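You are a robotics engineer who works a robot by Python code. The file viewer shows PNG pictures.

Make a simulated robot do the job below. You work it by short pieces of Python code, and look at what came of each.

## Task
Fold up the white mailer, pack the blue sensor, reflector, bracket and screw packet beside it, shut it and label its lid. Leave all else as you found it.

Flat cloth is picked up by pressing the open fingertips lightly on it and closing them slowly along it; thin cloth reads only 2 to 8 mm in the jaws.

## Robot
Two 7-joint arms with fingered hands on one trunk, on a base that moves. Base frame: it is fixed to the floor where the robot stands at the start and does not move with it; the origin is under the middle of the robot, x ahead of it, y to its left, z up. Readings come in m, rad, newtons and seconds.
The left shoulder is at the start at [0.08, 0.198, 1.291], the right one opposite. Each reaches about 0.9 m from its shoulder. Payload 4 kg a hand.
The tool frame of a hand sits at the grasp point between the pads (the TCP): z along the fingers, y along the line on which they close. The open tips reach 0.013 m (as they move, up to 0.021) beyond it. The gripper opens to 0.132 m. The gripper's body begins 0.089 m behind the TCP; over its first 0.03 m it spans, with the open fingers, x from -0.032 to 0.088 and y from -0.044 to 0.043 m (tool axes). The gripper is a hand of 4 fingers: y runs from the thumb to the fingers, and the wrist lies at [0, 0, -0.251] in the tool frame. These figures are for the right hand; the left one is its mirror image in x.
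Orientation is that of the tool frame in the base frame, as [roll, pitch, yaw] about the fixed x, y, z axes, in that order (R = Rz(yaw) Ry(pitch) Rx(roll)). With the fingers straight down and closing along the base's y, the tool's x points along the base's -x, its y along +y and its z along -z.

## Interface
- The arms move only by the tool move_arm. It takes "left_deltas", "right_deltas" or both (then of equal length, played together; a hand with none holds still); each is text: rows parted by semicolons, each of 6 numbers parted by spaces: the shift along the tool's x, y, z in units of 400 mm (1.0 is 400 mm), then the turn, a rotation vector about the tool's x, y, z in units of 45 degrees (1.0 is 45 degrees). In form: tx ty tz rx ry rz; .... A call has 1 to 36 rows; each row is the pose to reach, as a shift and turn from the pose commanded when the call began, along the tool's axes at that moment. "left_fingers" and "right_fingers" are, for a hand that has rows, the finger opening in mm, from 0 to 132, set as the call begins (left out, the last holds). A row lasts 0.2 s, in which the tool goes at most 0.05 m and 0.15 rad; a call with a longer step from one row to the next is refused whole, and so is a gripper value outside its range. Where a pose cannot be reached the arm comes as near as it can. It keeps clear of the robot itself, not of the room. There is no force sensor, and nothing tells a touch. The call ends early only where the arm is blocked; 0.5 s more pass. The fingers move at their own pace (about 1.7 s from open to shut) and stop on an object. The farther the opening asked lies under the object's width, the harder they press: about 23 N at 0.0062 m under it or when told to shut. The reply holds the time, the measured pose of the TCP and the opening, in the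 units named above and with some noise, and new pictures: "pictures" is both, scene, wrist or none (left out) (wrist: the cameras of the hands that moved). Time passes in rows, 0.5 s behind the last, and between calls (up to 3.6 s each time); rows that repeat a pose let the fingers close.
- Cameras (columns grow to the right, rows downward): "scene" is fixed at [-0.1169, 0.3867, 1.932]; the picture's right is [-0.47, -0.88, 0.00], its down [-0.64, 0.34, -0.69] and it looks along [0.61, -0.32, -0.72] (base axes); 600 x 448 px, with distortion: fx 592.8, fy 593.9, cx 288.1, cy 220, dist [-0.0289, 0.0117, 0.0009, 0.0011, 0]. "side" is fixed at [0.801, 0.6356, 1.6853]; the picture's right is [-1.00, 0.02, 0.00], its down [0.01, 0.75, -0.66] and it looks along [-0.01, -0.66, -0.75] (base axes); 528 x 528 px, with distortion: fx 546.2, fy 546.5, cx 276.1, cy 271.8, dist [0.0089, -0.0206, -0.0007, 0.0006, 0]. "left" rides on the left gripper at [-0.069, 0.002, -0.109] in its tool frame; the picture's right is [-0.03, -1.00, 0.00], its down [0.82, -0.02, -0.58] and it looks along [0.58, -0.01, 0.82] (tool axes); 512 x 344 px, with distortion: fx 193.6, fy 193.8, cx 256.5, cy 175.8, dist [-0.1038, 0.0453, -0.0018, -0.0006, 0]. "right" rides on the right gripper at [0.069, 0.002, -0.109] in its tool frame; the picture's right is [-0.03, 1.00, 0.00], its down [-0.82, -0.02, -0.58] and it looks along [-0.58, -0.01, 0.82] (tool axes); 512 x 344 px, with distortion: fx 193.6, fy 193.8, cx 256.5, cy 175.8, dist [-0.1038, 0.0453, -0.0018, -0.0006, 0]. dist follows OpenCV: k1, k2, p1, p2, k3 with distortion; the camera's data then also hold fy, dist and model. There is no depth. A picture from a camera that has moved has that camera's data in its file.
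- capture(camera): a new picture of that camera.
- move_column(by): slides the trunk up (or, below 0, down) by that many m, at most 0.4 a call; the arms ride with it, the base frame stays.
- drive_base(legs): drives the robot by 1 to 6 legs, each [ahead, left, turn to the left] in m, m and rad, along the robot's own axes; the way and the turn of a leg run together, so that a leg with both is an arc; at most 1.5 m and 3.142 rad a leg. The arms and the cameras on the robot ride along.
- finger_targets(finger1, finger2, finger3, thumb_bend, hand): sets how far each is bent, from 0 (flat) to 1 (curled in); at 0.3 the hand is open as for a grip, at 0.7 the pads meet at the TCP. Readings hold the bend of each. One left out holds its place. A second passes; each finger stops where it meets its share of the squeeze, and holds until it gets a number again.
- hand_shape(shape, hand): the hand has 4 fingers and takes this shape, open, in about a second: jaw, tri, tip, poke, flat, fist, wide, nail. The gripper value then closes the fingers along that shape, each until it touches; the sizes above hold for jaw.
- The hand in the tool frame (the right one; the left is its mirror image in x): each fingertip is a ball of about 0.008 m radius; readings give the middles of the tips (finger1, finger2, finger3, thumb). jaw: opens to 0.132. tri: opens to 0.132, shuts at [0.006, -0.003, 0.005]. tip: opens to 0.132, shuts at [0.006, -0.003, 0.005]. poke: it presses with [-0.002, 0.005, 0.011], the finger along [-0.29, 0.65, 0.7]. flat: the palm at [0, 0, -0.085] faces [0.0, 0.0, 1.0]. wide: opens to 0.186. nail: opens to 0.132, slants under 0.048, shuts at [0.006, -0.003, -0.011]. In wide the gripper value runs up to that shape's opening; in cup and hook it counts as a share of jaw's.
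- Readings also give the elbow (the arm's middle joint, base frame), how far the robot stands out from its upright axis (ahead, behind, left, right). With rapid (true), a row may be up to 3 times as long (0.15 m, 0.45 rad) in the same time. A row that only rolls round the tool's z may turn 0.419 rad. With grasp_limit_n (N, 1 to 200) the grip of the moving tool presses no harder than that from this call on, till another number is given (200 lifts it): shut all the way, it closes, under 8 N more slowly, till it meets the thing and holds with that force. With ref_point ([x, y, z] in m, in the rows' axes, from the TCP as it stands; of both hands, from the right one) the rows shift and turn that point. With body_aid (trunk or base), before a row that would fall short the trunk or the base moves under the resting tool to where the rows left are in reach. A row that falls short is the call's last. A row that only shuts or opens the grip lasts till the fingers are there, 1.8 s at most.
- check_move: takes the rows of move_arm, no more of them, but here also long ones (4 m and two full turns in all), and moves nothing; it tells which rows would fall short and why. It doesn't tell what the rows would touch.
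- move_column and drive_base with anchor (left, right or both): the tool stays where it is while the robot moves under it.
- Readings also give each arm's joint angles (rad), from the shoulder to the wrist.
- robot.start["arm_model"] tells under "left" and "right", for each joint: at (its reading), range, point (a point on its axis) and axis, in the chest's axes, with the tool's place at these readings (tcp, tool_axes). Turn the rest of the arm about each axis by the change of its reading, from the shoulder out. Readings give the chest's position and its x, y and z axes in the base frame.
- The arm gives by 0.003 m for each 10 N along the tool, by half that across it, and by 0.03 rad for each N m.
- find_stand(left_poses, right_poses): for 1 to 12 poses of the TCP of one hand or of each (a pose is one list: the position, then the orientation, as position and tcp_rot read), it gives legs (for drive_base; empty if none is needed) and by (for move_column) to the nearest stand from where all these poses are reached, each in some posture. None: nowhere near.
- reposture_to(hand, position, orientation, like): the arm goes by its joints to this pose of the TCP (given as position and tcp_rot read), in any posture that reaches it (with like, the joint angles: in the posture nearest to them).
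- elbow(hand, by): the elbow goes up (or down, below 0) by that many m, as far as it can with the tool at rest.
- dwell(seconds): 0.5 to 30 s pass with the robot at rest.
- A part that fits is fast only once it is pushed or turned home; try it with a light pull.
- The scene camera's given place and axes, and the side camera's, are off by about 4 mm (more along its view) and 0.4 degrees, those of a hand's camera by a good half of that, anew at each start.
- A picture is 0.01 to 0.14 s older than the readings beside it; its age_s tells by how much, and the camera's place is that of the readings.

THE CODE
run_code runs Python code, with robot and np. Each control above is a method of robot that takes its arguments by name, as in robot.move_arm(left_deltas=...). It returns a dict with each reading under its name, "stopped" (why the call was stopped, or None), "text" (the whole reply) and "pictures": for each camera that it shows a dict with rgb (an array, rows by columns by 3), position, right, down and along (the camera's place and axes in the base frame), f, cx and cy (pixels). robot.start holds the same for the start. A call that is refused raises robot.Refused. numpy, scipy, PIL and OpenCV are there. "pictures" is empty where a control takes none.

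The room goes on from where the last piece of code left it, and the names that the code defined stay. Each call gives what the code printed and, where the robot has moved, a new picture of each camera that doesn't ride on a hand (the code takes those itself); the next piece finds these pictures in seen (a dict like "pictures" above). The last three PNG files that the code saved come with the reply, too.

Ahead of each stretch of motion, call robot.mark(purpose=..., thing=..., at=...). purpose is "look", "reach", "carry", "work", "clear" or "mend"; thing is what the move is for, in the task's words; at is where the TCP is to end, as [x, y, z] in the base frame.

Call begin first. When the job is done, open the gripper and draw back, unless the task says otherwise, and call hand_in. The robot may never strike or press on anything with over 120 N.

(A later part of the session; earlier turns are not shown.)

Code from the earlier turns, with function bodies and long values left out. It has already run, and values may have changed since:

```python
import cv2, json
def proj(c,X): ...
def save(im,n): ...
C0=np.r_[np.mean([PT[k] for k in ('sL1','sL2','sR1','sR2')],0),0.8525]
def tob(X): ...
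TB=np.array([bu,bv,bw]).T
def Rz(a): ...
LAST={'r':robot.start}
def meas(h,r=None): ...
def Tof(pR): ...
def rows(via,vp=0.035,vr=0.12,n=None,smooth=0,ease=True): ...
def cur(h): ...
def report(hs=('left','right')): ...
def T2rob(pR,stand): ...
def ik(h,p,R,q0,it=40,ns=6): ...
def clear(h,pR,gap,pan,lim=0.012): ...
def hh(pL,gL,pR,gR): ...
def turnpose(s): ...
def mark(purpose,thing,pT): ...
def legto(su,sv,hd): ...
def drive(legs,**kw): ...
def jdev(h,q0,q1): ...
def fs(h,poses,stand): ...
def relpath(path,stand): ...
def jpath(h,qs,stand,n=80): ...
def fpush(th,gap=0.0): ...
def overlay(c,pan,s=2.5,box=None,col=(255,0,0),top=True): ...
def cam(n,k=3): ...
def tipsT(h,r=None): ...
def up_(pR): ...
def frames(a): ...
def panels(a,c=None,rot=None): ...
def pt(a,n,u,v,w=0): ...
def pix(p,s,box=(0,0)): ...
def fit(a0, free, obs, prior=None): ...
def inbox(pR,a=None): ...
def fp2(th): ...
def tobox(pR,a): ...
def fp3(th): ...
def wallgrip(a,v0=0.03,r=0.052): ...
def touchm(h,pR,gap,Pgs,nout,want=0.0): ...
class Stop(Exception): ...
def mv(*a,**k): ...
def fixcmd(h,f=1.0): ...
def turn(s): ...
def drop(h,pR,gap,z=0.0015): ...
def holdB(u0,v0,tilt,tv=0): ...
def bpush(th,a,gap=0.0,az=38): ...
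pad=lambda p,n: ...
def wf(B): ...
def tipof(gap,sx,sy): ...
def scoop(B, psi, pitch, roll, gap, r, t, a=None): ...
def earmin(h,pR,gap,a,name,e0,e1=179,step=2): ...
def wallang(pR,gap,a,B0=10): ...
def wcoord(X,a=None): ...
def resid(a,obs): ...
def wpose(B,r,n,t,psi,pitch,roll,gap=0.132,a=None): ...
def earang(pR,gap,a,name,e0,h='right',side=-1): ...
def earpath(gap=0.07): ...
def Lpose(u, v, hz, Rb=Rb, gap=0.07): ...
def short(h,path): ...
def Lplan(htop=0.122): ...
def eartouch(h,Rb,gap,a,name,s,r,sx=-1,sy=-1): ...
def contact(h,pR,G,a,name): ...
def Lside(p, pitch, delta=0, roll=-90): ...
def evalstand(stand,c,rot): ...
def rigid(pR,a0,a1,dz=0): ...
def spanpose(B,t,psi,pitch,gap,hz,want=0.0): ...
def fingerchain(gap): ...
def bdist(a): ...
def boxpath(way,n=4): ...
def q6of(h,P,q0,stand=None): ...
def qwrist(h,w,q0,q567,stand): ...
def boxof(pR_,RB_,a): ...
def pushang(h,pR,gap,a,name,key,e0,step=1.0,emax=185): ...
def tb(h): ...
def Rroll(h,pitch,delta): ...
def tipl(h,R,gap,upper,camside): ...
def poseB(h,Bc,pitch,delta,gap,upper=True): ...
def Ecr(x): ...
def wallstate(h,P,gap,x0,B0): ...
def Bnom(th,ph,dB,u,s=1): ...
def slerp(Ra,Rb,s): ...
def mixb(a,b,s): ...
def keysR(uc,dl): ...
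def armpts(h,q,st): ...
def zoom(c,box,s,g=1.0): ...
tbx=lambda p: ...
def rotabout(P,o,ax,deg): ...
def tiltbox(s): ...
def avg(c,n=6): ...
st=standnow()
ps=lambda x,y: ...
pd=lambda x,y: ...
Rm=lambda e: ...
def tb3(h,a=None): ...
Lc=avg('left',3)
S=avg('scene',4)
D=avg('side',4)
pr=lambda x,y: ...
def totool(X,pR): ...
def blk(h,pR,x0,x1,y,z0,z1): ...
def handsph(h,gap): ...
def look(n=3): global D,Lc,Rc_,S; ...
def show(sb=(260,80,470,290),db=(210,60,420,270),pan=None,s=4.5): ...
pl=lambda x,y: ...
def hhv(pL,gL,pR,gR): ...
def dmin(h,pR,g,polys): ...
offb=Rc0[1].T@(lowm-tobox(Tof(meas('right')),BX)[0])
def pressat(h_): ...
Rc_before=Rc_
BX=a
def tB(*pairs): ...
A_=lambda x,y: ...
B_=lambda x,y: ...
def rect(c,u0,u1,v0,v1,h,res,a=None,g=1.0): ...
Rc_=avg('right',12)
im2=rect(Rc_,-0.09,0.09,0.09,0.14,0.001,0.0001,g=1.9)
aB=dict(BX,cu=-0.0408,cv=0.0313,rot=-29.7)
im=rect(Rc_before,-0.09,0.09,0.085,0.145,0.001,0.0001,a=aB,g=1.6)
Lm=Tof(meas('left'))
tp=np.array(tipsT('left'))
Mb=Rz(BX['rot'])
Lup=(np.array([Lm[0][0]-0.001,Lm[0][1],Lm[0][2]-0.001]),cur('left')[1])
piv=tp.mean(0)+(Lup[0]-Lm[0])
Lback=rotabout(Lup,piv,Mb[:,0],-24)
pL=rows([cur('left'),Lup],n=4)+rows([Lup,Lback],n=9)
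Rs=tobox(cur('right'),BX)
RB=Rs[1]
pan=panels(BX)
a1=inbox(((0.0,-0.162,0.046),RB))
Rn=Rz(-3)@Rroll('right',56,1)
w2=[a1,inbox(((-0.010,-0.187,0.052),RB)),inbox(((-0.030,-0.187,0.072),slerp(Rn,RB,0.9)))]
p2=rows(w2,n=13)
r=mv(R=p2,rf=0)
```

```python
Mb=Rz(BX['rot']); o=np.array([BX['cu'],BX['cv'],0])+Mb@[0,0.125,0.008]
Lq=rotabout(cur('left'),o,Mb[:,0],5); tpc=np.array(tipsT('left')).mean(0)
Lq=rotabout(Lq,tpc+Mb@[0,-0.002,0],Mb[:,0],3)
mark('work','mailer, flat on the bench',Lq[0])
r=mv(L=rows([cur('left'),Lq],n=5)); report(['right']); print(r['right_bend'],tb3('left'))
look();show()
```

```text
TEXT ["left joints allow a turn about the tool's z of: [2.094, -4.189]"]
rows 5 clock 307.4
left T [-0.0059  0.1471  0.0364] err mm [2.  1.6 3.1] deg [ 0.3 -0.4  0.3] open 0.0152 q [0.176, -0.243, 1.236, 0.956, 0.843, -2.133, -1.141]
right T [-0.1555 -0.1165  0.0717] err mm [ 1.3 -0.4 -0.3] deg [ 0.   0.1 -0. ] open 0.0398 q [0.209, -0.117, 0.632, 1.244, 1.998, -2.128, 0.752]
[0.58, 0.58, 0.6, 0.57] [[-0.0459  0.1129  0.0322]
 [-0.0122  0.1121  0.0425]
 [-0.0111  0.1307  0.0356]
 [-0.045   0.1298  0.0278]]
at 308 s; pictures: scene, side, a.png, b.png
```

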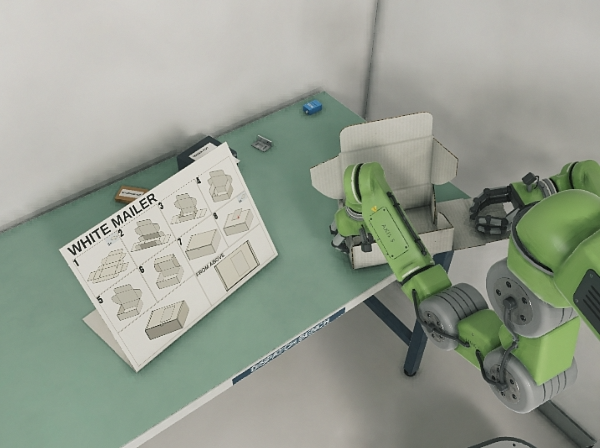

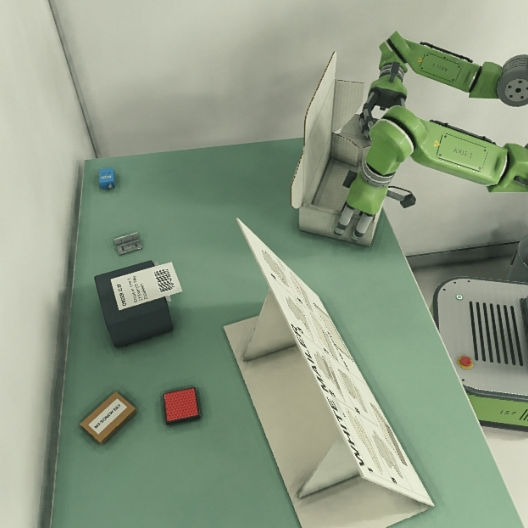

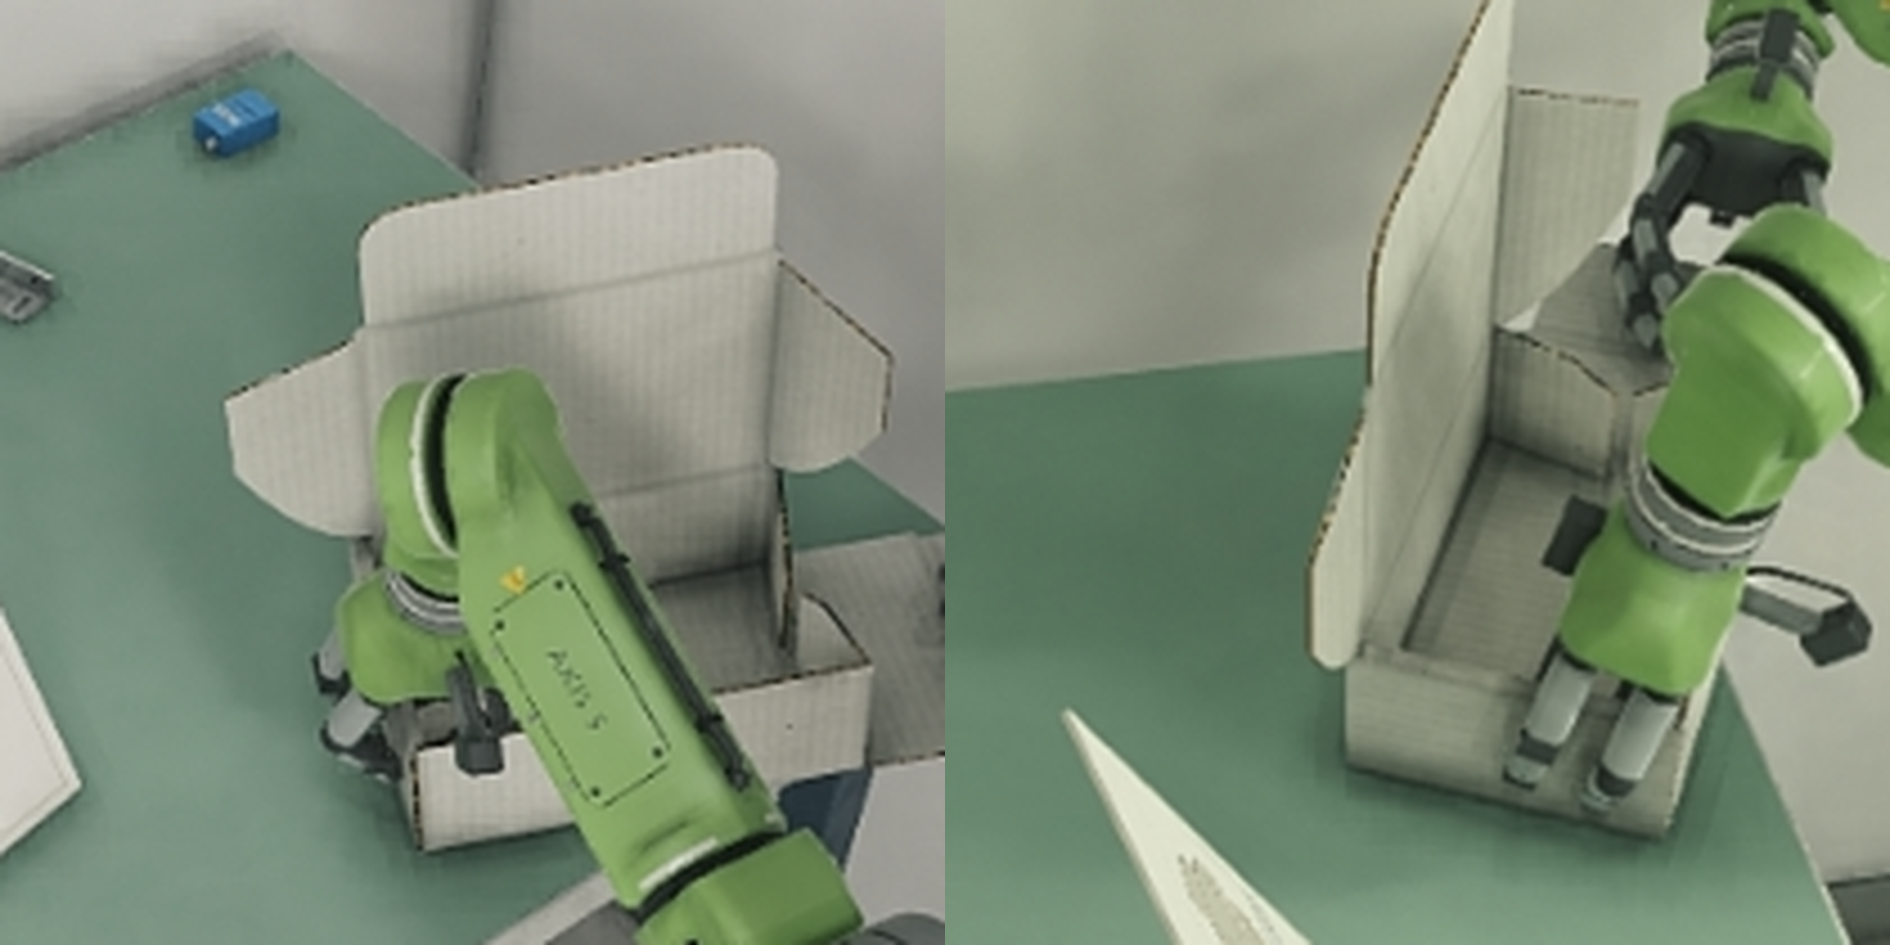

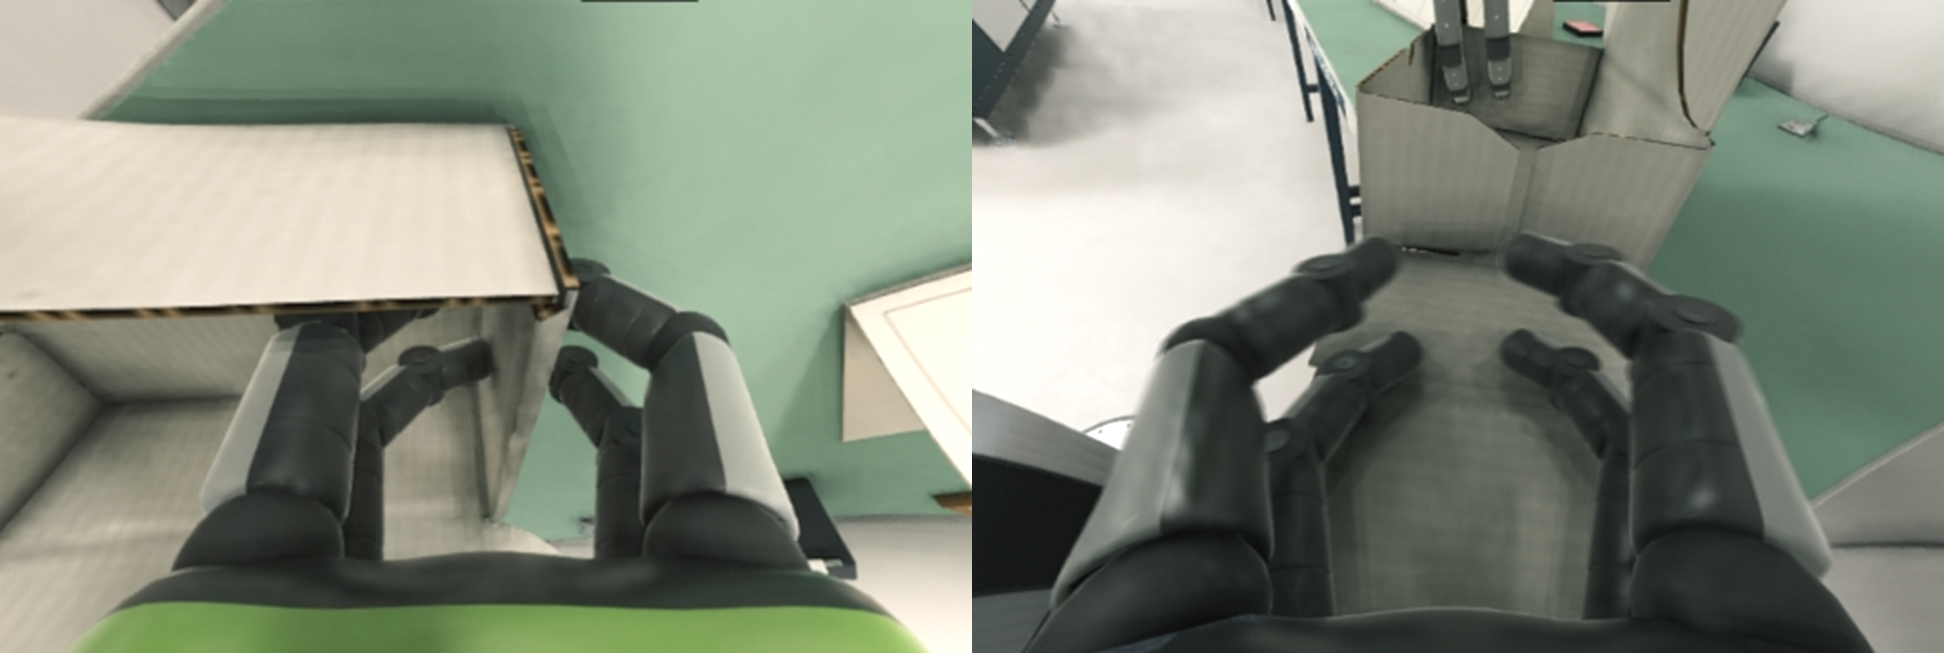

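```python
BXflat=dict(BX)
obs=[(S,ps(872,662),'F',(-0.1565,-0.1135)),(S,ps(866,764),'base',(-0.0775,-0.1175)),(S,ps(777,469),'B',(0.1565,-0.1115)),(S,ps(768,560),'base',(0.076,-0.112)),(S,ps(421,851),'base',(-0.079,0.1185)),(S,ps(414,750),'oL',(-0.0775,0.197)),
(D,pd(1346,764),'base',(0.079,0.1185)),(D,pd(1667,838),'base',(-0.079,0.1185)),(D,pd(1491,439),'base',(0.076,-0.112)),(D,pd(1498,329),'B',(0.1565,-0.1115)),
(S,ps(225,404),'dL',(0.274,0.178)),(S,ps(353,332),'lid',(0.300,0.108)),(S,ps(778,253),'lid',(0.300,-0.108)),(S,ps(893,356),'dR',(0.274,-0.178)),(D,pd(1638,102),'dR',(0.274,-0.178)),
(Rc_,pr(1358,88),'F',(-0.1565,-0.1145)),(Rc_,pr(1714,143),'B',(0.1565,-0.1145))]
a=fit(BX,['cu','cv','rot','rx','dz','B','F','lid','dL','dR'],obs); print(resid(a,obs))
print(tb3('left',a),tb3('right',a)); print(LAST['r']['left_fingertips'])
show(pan=panels(a))
```

```text
{'cu': (-0.0458, 0.0009), 'cv': (0.0324, 0.0013), 'rot': (-31.4988, 0.387), 'rx': (-7.9994, 0.406), 'dz': (0.0114, 0.001), 'B': (89.482, 1.2545), 'F': (92.9425, 1.2703), 'lid': (1.5328, 1.8393), 'dL': (5.1344, 3.2637), 'dR': (53.8578, 2.2165)} rms 0.82 max 2.81
[('F', (-0.1565, -0.1135), np.float64(3.9)), ('base', (-0.0775, -0.1175), np.float64(0.8)), ('B', (0.1565, -0.1115), np.float64(8.4)), ('base', (0.076, -0.112), np.float64(1.7)), ('base', (-0.079, 0.1185), np.float64(1.3)), ('oL', (-0.0775, 0.197), np.float64(1.0)), ('base', (0.079, 0.1185), np.float64(1.9)), ('base', (-0.079, 0.1185), np.float64(2.2)), ('base', (0.076, -0.112), np.float64(1.4)), ('B', (0.1565, -0.1115), np.float64(4.6)), ('dL', (0.274, 0.178), np.float64(0.5)), ('lid', (0.3, 0.108), np.float64(0.3)), ('lid', (0.3, -0.108), np.float64(0.6)), ('dR', (0.274, -0.178), np.float64(3.2)), ('dR', (0.274, -0.178), np.float64(3.2)), ('F', (-0.1565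, -0.1145), np.float64(1.9)), ('B', (0.1565, -0.1145), np.float64(4.7))]
[[-0.0424  0.1106  0.0365]
 [-0.0087  0.1095  0.0468]
 [-0.0082  0.1289  0.0426]
 [-0.042   0.128   0.0345]] [[ 0.0074 -0.1794  0.0543]
 [ 0.0136 -0.1863  0.0196]
 [-0.038  -0.1914  0.012 ]
 [-0.0481 -0.1853  0.0472]]
[[-0.0172, 0.0033, 0.0001], [0.018, 0.0045, -0.0016], [0.0176, -0.0143, 0.0049], [-0.0172, -0.0137, 0.0042]]
at 308 s; pictures: a.png, b.png
```

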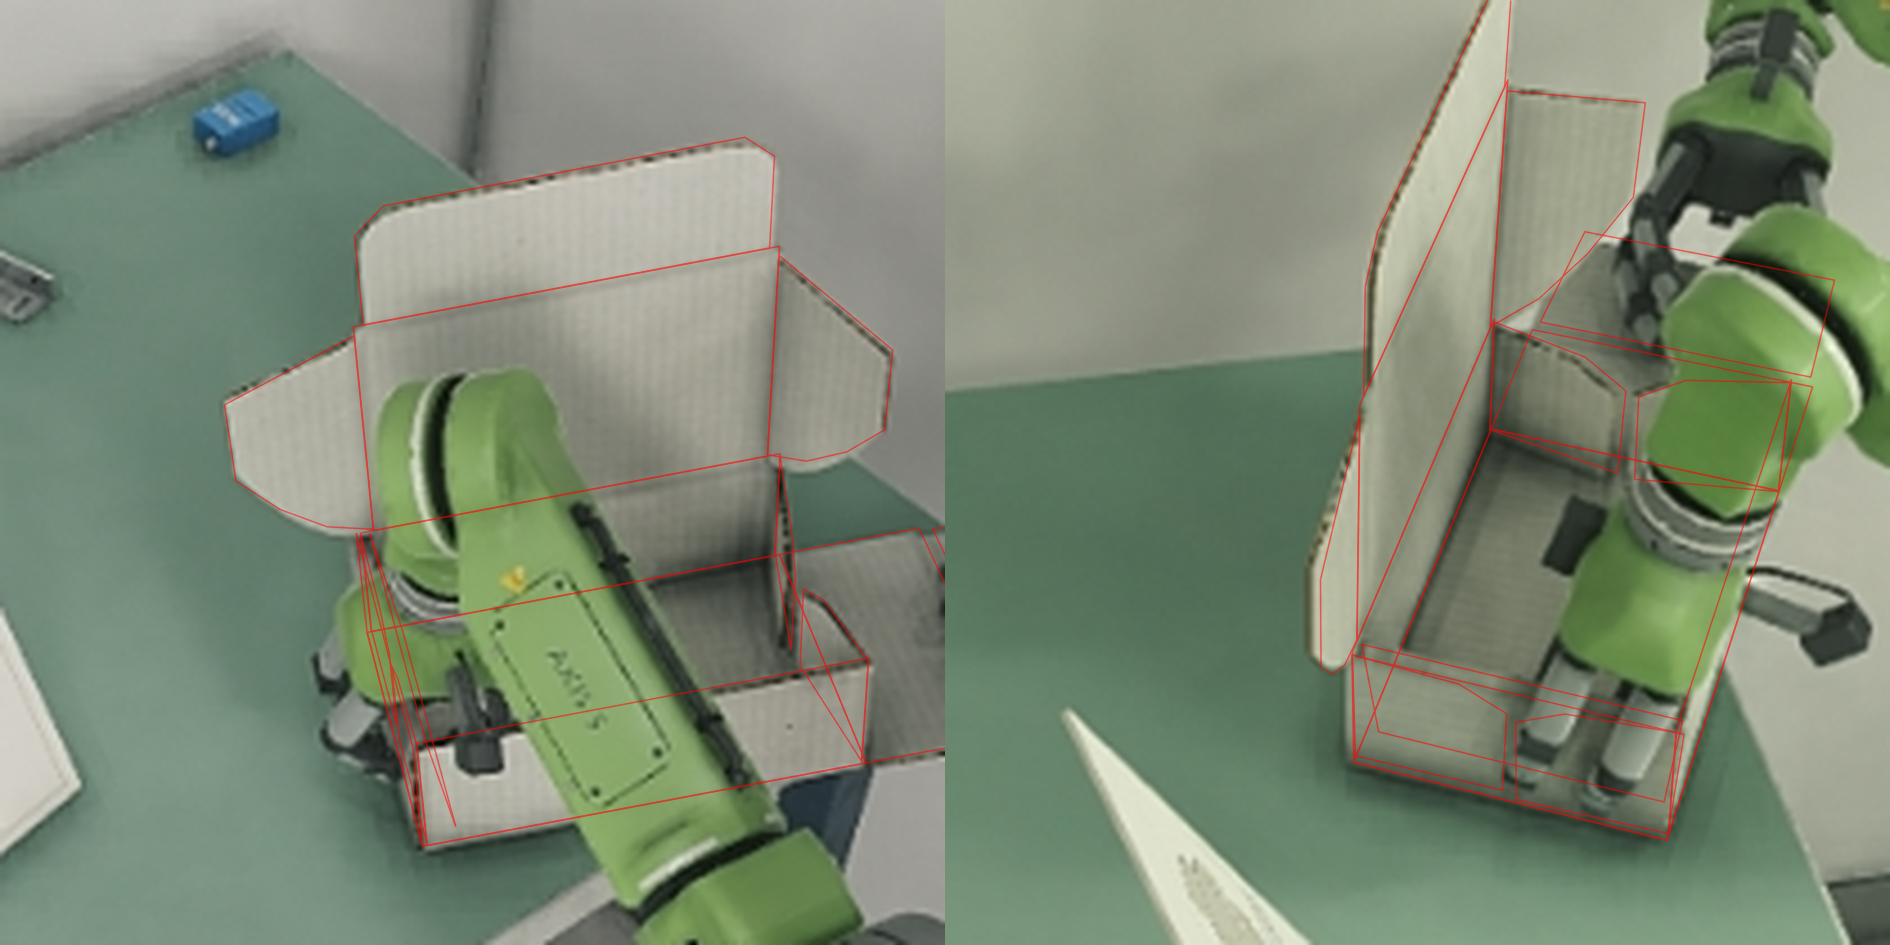

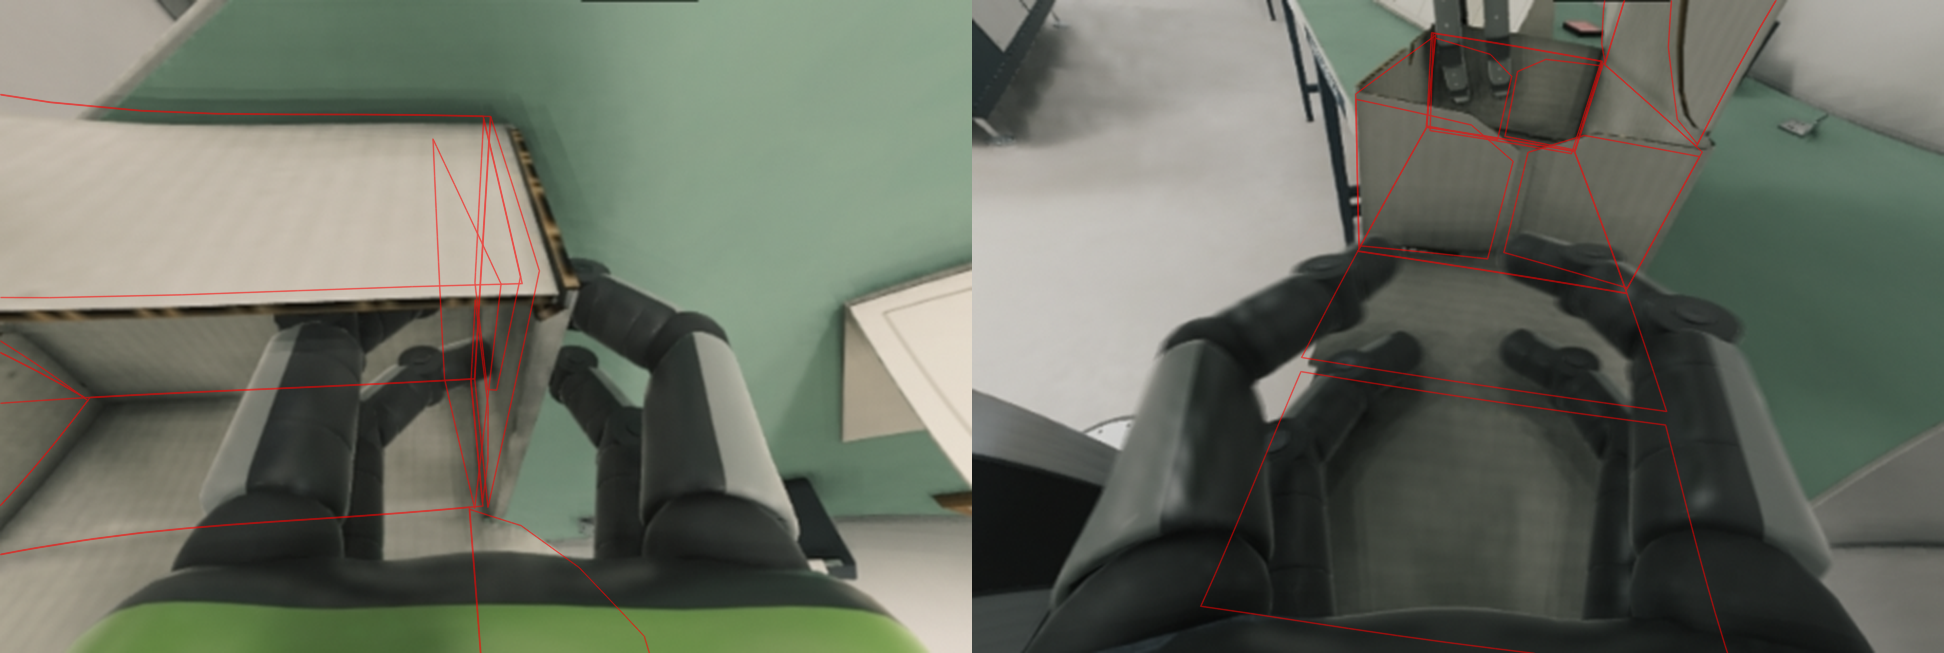

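```python
Mb=Rz(a['rot']); L0=cur('left')
L1_=(L0[0]+[0,0,-0.008],L0[1]); L2_=(L1_[0]+Mb@[0,-0.0065,0],L0[1])
pL=rows([L0,L1_],n=3,ease=False)+rows([L1_,L2_],n=5)
BX=dict(a,rx=0,dz=0,cu=a['cu']+0.000,cv=a['cv']+0.001,B=90,F=91,lid=0)
pan=panels(BX)
Rq=inbox(((-0.040,-0.168,0.110),slerp(Rn,RB,0.65)))
pR=[cur('right')]*3+rows([cur('right'),Rq],n=6)
print([clear('right',p,0.04,pan,0.015) for p in pR[2:]])
mark('work','mailer, flat on the bench',L2_[0])
r=mv(L=pL,R=pR); print(r['right_bend'],tb3('left'))
look();show()
```

```text
[[], [], [], [], [], [], []]
TEXT ["left joints allow a turn about the tool's z of: [2.094, -4.189]", "right joints allow a turn about the tool's z of: [2.618, -3.84]"]
rows 9 clock 310.9
left T [-0.0076  0.1434  0.0365] err mm [ 3.7  3.5 11.2] deg [ 0.2 -0.9  0.2] open 0.0166 q [0.168, -0.251, 1.232, 0.967, 0.831, -2.119, -1.143]
right T [-0.1678 -0.0891  0.1107] err mm [-0.1 -0.1  0.7] deg [ 0.1  0.1 -0.1] open 0.0001 q [0.113, -0.162, 0.749, 1.407, 1.944, -2.279, 0.716]
[0.71, 0.71, 0.72, 0.7] [[-0.0424  0.1085  0.0316]
 [-0.0068  0.1088  0.0424]
 [-0.0067  0.1276  0.0366]
 [-0.0427  0.1279  0.0291]]
at 311 s; pictures: scene, side, a.png, b.png
```

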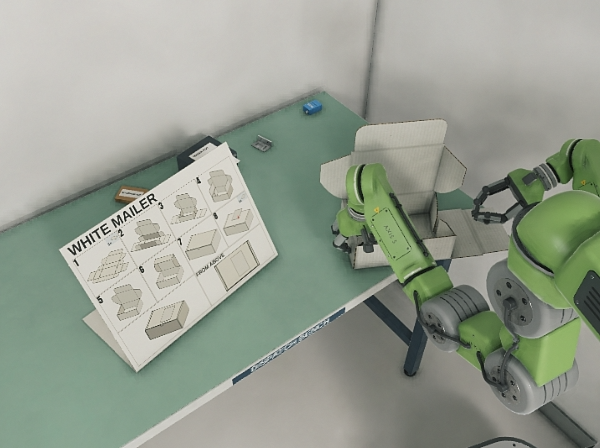

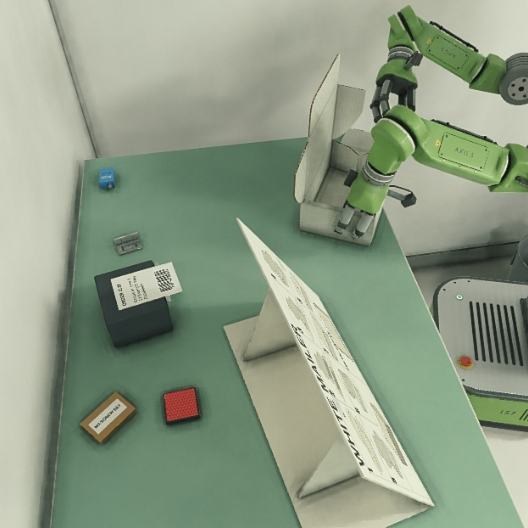

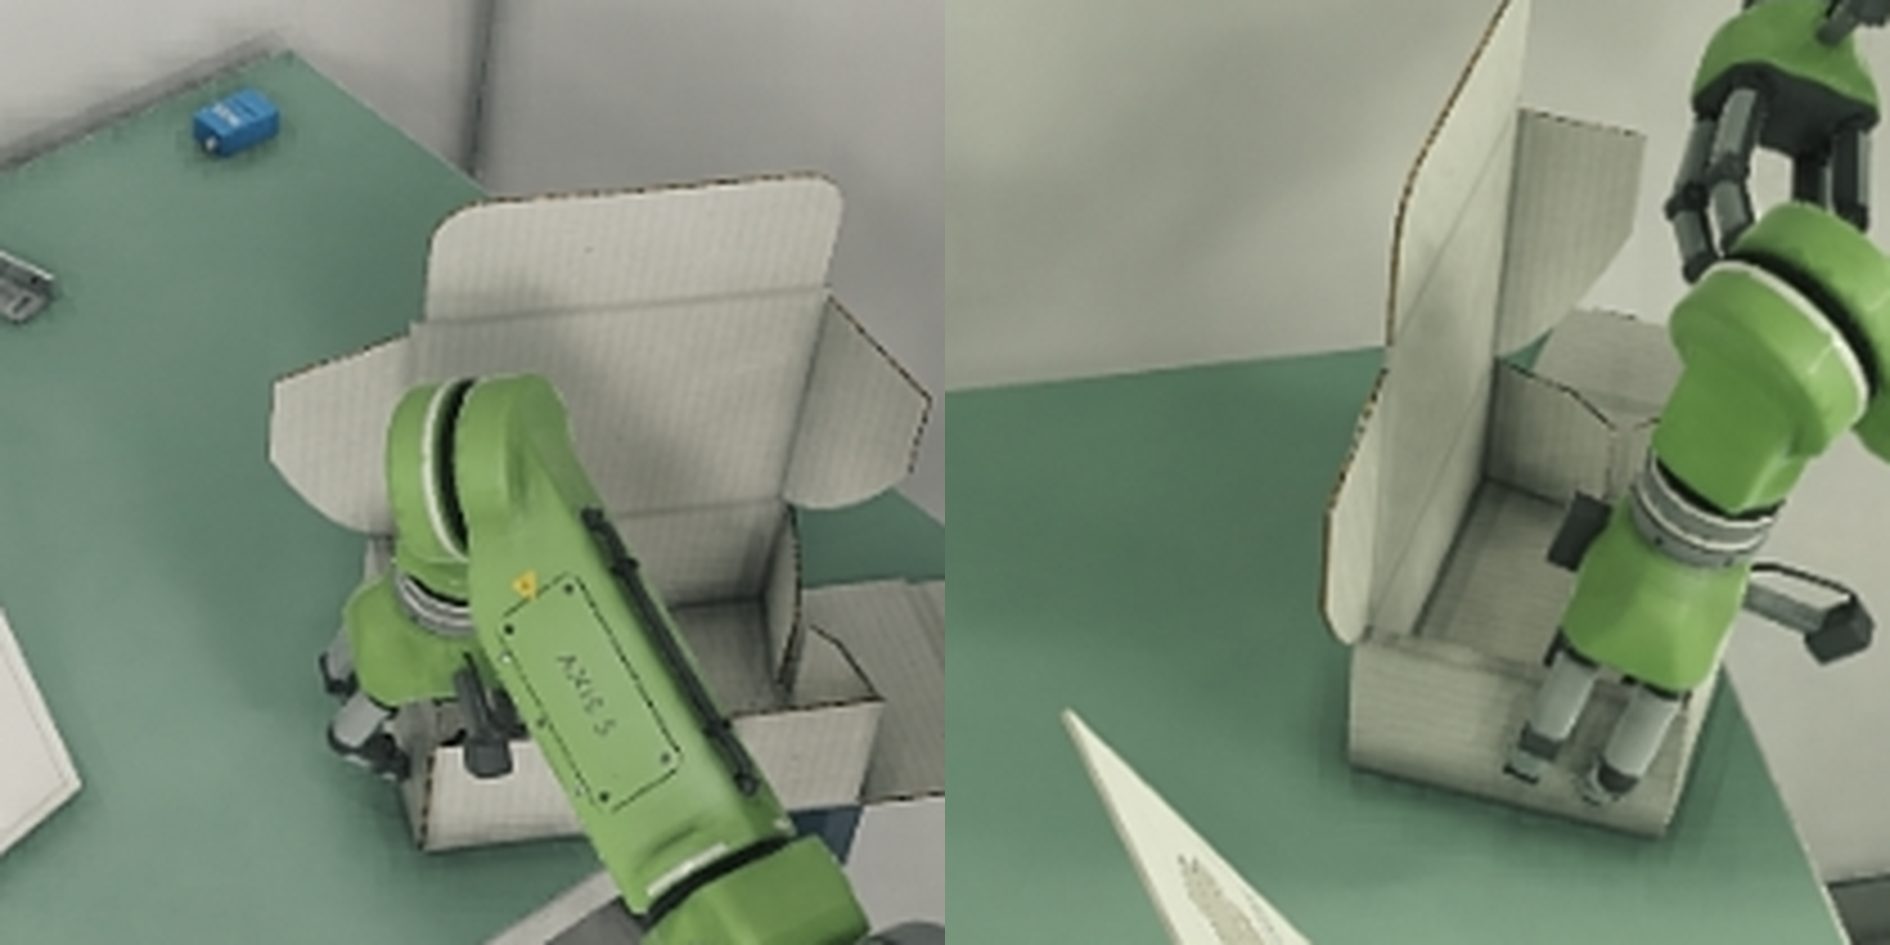

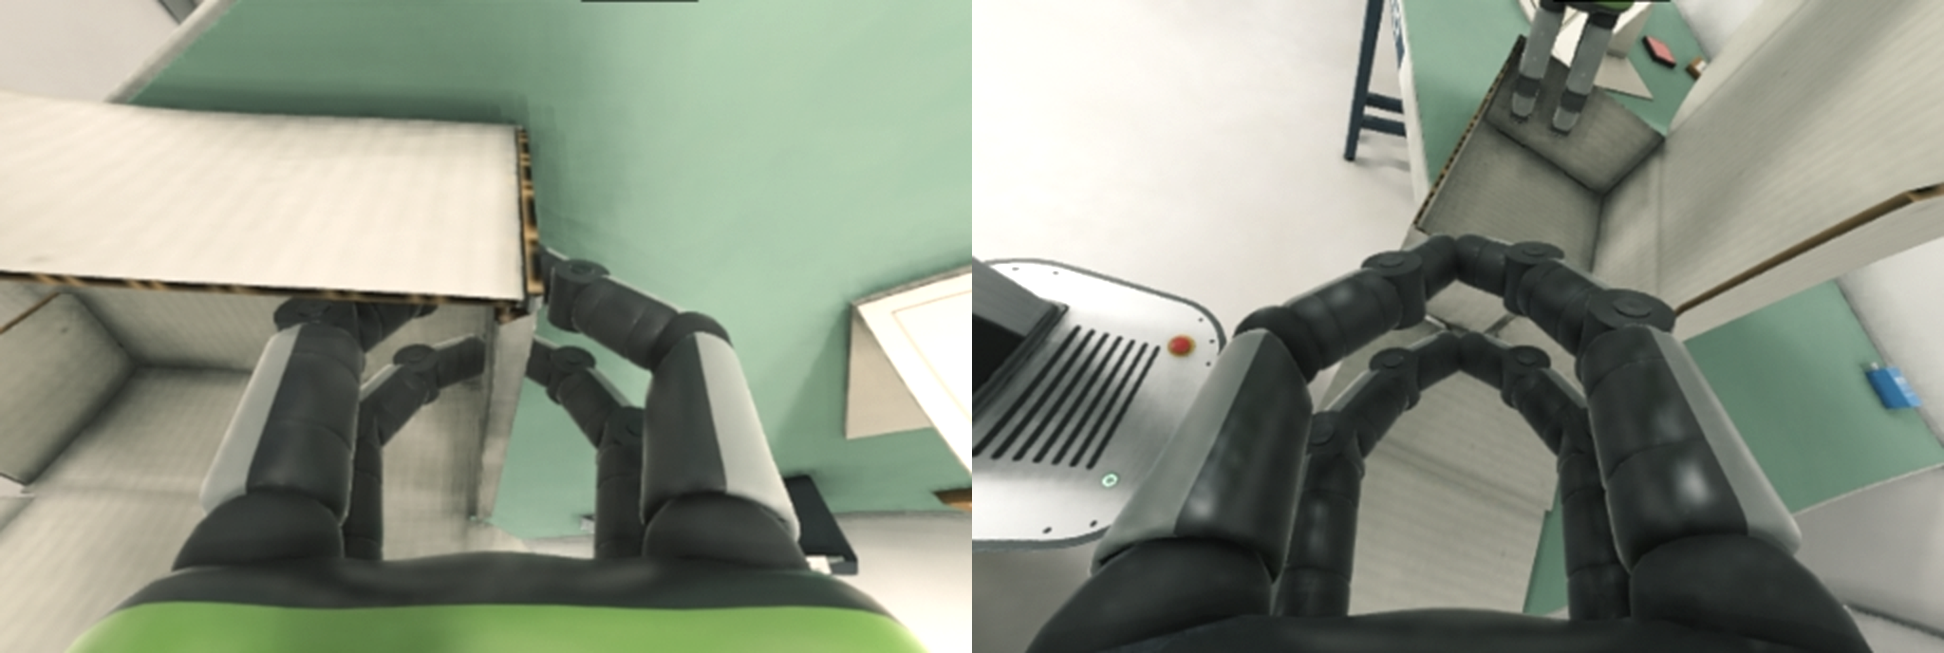

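```python
obs=[(S,ps(881,700),'F',(-0.1565,-0.1135)),(S,ps(860,802),'base',(-0.0775,-0.1175)),(S,ps(762,597),'base',(0.076,-0.112)),(S,ps(424,851),'base',(-0.079,0.1185)),(S,ps(432,747),'oL',(-0.0775,0.197)),
(D,pd(1351,764),'base',(0.079,0.1185)),(D,pd(1665,838),'base',(-0.079,0.1185)),(D,pd(1486,480),'base',(0.076,-0.112)),
(S,ps(276,383),'dL',(0.274,0.178)),(S,ps(412,325),'lid',(0.300,0.108)),(S,ps(829,287),'lid',(0.300,-0.108)),(S,ps(932,399),'dR',(0.274,-0.178)),(D,pd(1645,136),'dR',(0.274,-0.178)),(D,pd(1521,108),'lid',(0.298,-0.108))]
a=fit(BX,['cu','cv','rot','B','F','lid','dL','dR'],obs)
BX=a; d=tb3('left')[:,1].mean()-0.1138; print(d); sh=Rz(BX['rot'])@[0,d,0]; BX['cu']+=sh[0]; BX['cv']+=sh[1]; BX.update(iL=180)
pan=panels(BX); Lm=Tof(meas('left')); qR=np.array(LAST['r']['right_joint angles']); print(tb3('left'))
res=[]
for uc in (0.022,0.028,0.034,0.04):
  for pit in (42,48,54,60):
    for az in (-14,-9,-4,0):
        R_=Rz(az)@Rroll('right',pit,0)
        p=inbox((np.array([uc,0.1115,0.087])-R_@offb,R_))
        d1=round(hhv(Lm,0.006,p,0.0)*1000); d2=round(dmin('right',p,0.0,[pan['lid'],pan['tuck'],pan['B'],pan['dR']])*1000)
        q_,e=ik('right',*T2rob(p,st),qR)
        res.append((d1,d2,round(e,4),uc,pit,az,hh(Lm,0.006,p,0.0),np.round(q_[[3,5]],2)))
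res.sort(key=lambda r:-min(r[0],r[1]+4))
for r_ in res[:14]: print(r_)
```

```text
{'cu': (-0.0469, 0.0009), 'cv': (0.0341, 0.0009), 'rot': (-31.2344, 0.3518), 'B': (82.2225, 3.1418), 'F': (89.3332, 2.2742), 'lid': (12.6241, 4.6037), 'dL': (6.9876, 2.8374), 'dR': (52.5148, 2.4241)} rms 0.50 max 1.45
0.004424999999999998
[[-0.0406  0.1042  0.0316]
 [-0.0049  0.1043  0.0424]
 [-0.0047  0.1231  0.0366]
 [-0.0408  0.1236  0.0291]]
(11, 8, np.float64(0.0), 0.04, 42, -9, 'palm-cam 11', array([ 1.04, -1.46]))
(7, 14, np.float64(0.0), 0.034, 42, -9, 'fing-fing 7', array([ 1.06, -1.47]))
(10, 3, np.float64(0.0), 0.034, 42, -4, 'fing-fing 10', array([ 1.01, -1.51]))
(5, 9, np.float64(0.0), 0.028, 42, -4, 'fing-fing 5', array([ 1.03, -1.52]))
(5, 6, np.float64(0.0), 0.028, 48, -4, 'fing-fing 5', array([ 0.98, -1.61]))
(5, 3, np.float64(0.0), 0.028, 54, -4, 'wrist-cam 5', array([ 0.91, -1.69]))
(5, 12, np.float64(0.0), 0.034, 48, -9, 'palm-cam 5', array([ 1.  , -1.57]))
(11, 0, np.float64(0.0), 0.034, 48, -4, 'palm-cam 11', array([ 0.95, -1.6 ]))
(4, 6, np.float64(0.0), 0.04, 48, -9, 'palm-cam 4', array([ 0.98, -1.56]))
(3, -1, np.float64(0.0), 0.022, 54, 0, 'fing-fing 3', array([ 0.89, -1.72]))
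(3, 22, np.float64(0.0), 0.034, 42, -14, 'fing-fing 3', array([ 1.11, -1.43]))
(3, 16, np.float64(0.0), 0.04, 42, -14, 'palm-cam 3', array([ 1.09, -1.42]))
(2, 0, np.float64(0.0), 0.022, 48, 0, 'fing-fing 2', array([ 0.95, -1.64]))
(2, 18, np.float64(0.0), 0.028, 48, -9, 'fing-fing 2', array([ 1.02, -1.58]))
at 311 s; pictures: none, as the robot has not moved
```

```python
BX.update(B=91,lid=0); pan=panels(BX)
Rn=Rz(-7)@Rroll('right',45,0)
def pressat(h_,dv=0,du=0): return inbox((np.array([0.036+du,0.1110+dv,h_])-Rn@offb,Rn))
Rcur=tobox(cur('right'),BX)[1]
w=[cur('right'),inbox(((-0.032,-0.08,0.142),slerp(Rn,Rcur,0.4))),inbox(((0.012,0.02,0.14),Rn)),pressat(0.120,-0.025,-0.002),pressat(0.104)]
p1=rows(w,vp=0.04,vr=0.13,smooth=4)
p2=rows([pressat(0.104),pressat(0.092)],n=3,ease=False)+rows([pressat(0.092),pressat(0.075)],n=5)
for p in p1: print(np.round(tobox(p,BX)[0],3),clear('right',p,0.0,pan,0.012),hh(Lm,0.006,p,0.0))
print(short('right',p1+p2))
Lc_p2=Lc
mark('work','top of the left side wall of the mailer',p2[-1][0])
r=mv(R=p1+p2); report(['left']); print(r['right_bend'],tb3('right'),tb3('left'))
look(4);show()
save(np.hstack([zoom(Lc_p2,(245,130,305,190),11,1.2),zoom(Lc,(245,130,305,190),11,1.2),zoom(Rc_,(170,80,290,230),4.4,1.5)]),'c.png')
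```

```text
[-0.039 -0.163  0.113] [] fing-tip 207
[-0.037 -0.143  0.12 ] [] palm-tip 188
[-0.036 -0.124  0.127] ['dR/fing 2'] palm-tip 169
[-0.034 -0.104  0.134] ['dR/fing 3'] palm-tip 150
[-0.032 -0.085  0.14 ] ['dR/palm 11'] palm-tip 131
[-0.022 -0.056  0.142] ['dR/palm 6'] palm-tip 103
[-0.008 -0.025  0.141] ['dR/palm 8'] palm-tip 72
[0.006 0.007 0.14 ] [] palm-tip 44
[0.02  0.043 0.135] [] palm-tip 21
[0.032 0.079 0.127] ['lid/palm 6', 'tuck/palm 7'] fing-dist 18
[0.036 0.1   0.117] ['lid/palm 2', 'tuck/wrist 5', 'dL/fing 11'] fing-fing 16
[0.036 0.11  0.11 ] ['lid/palm 2', 'tuck/wrist 5', 'dL/fing 9'] fing-fing 14
every row is in reach
TEXT ["right joints allow a turn about the tool's z of: [3.316, -2.618]"]
rows 20 clock 315.3
right T [0.0441 0.1141 0.0927] err mm [ 0.6  1.2 11.3] deg [ 0.4 -0.5  0.1] open 0.0001 q [-0.511, 0.578, 0.295, 1.019, 0.976, -1.532, -0.284]
left T [-0.0077  0.1434  0.0363] err mm [ 3.6  3.5 11. ] deg [ 0.3 -1.1  0.4] open 0.0167 q [0.168, -0.248, 1.229, 0.965, 0.829, -2.114, -1.145]
[0.7, 0.71, 0.72, 0.7] [[0.02   0.1224 0.0932]
 [0.0543 0.1166 0.0932]
 [0.0547 0.1097 0.088 ]
 [0.0178 0.115  0.0879]] [[-0.0407  0.1041  0.0313]
 [-0.005   0.1043  0.0422]
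 [-0.0049  0.1231  0.0365]
 [-0.0409  0.1236  0.0289]]
at 315 s; pictures: scene, side, a.png, b.png, c.png
```

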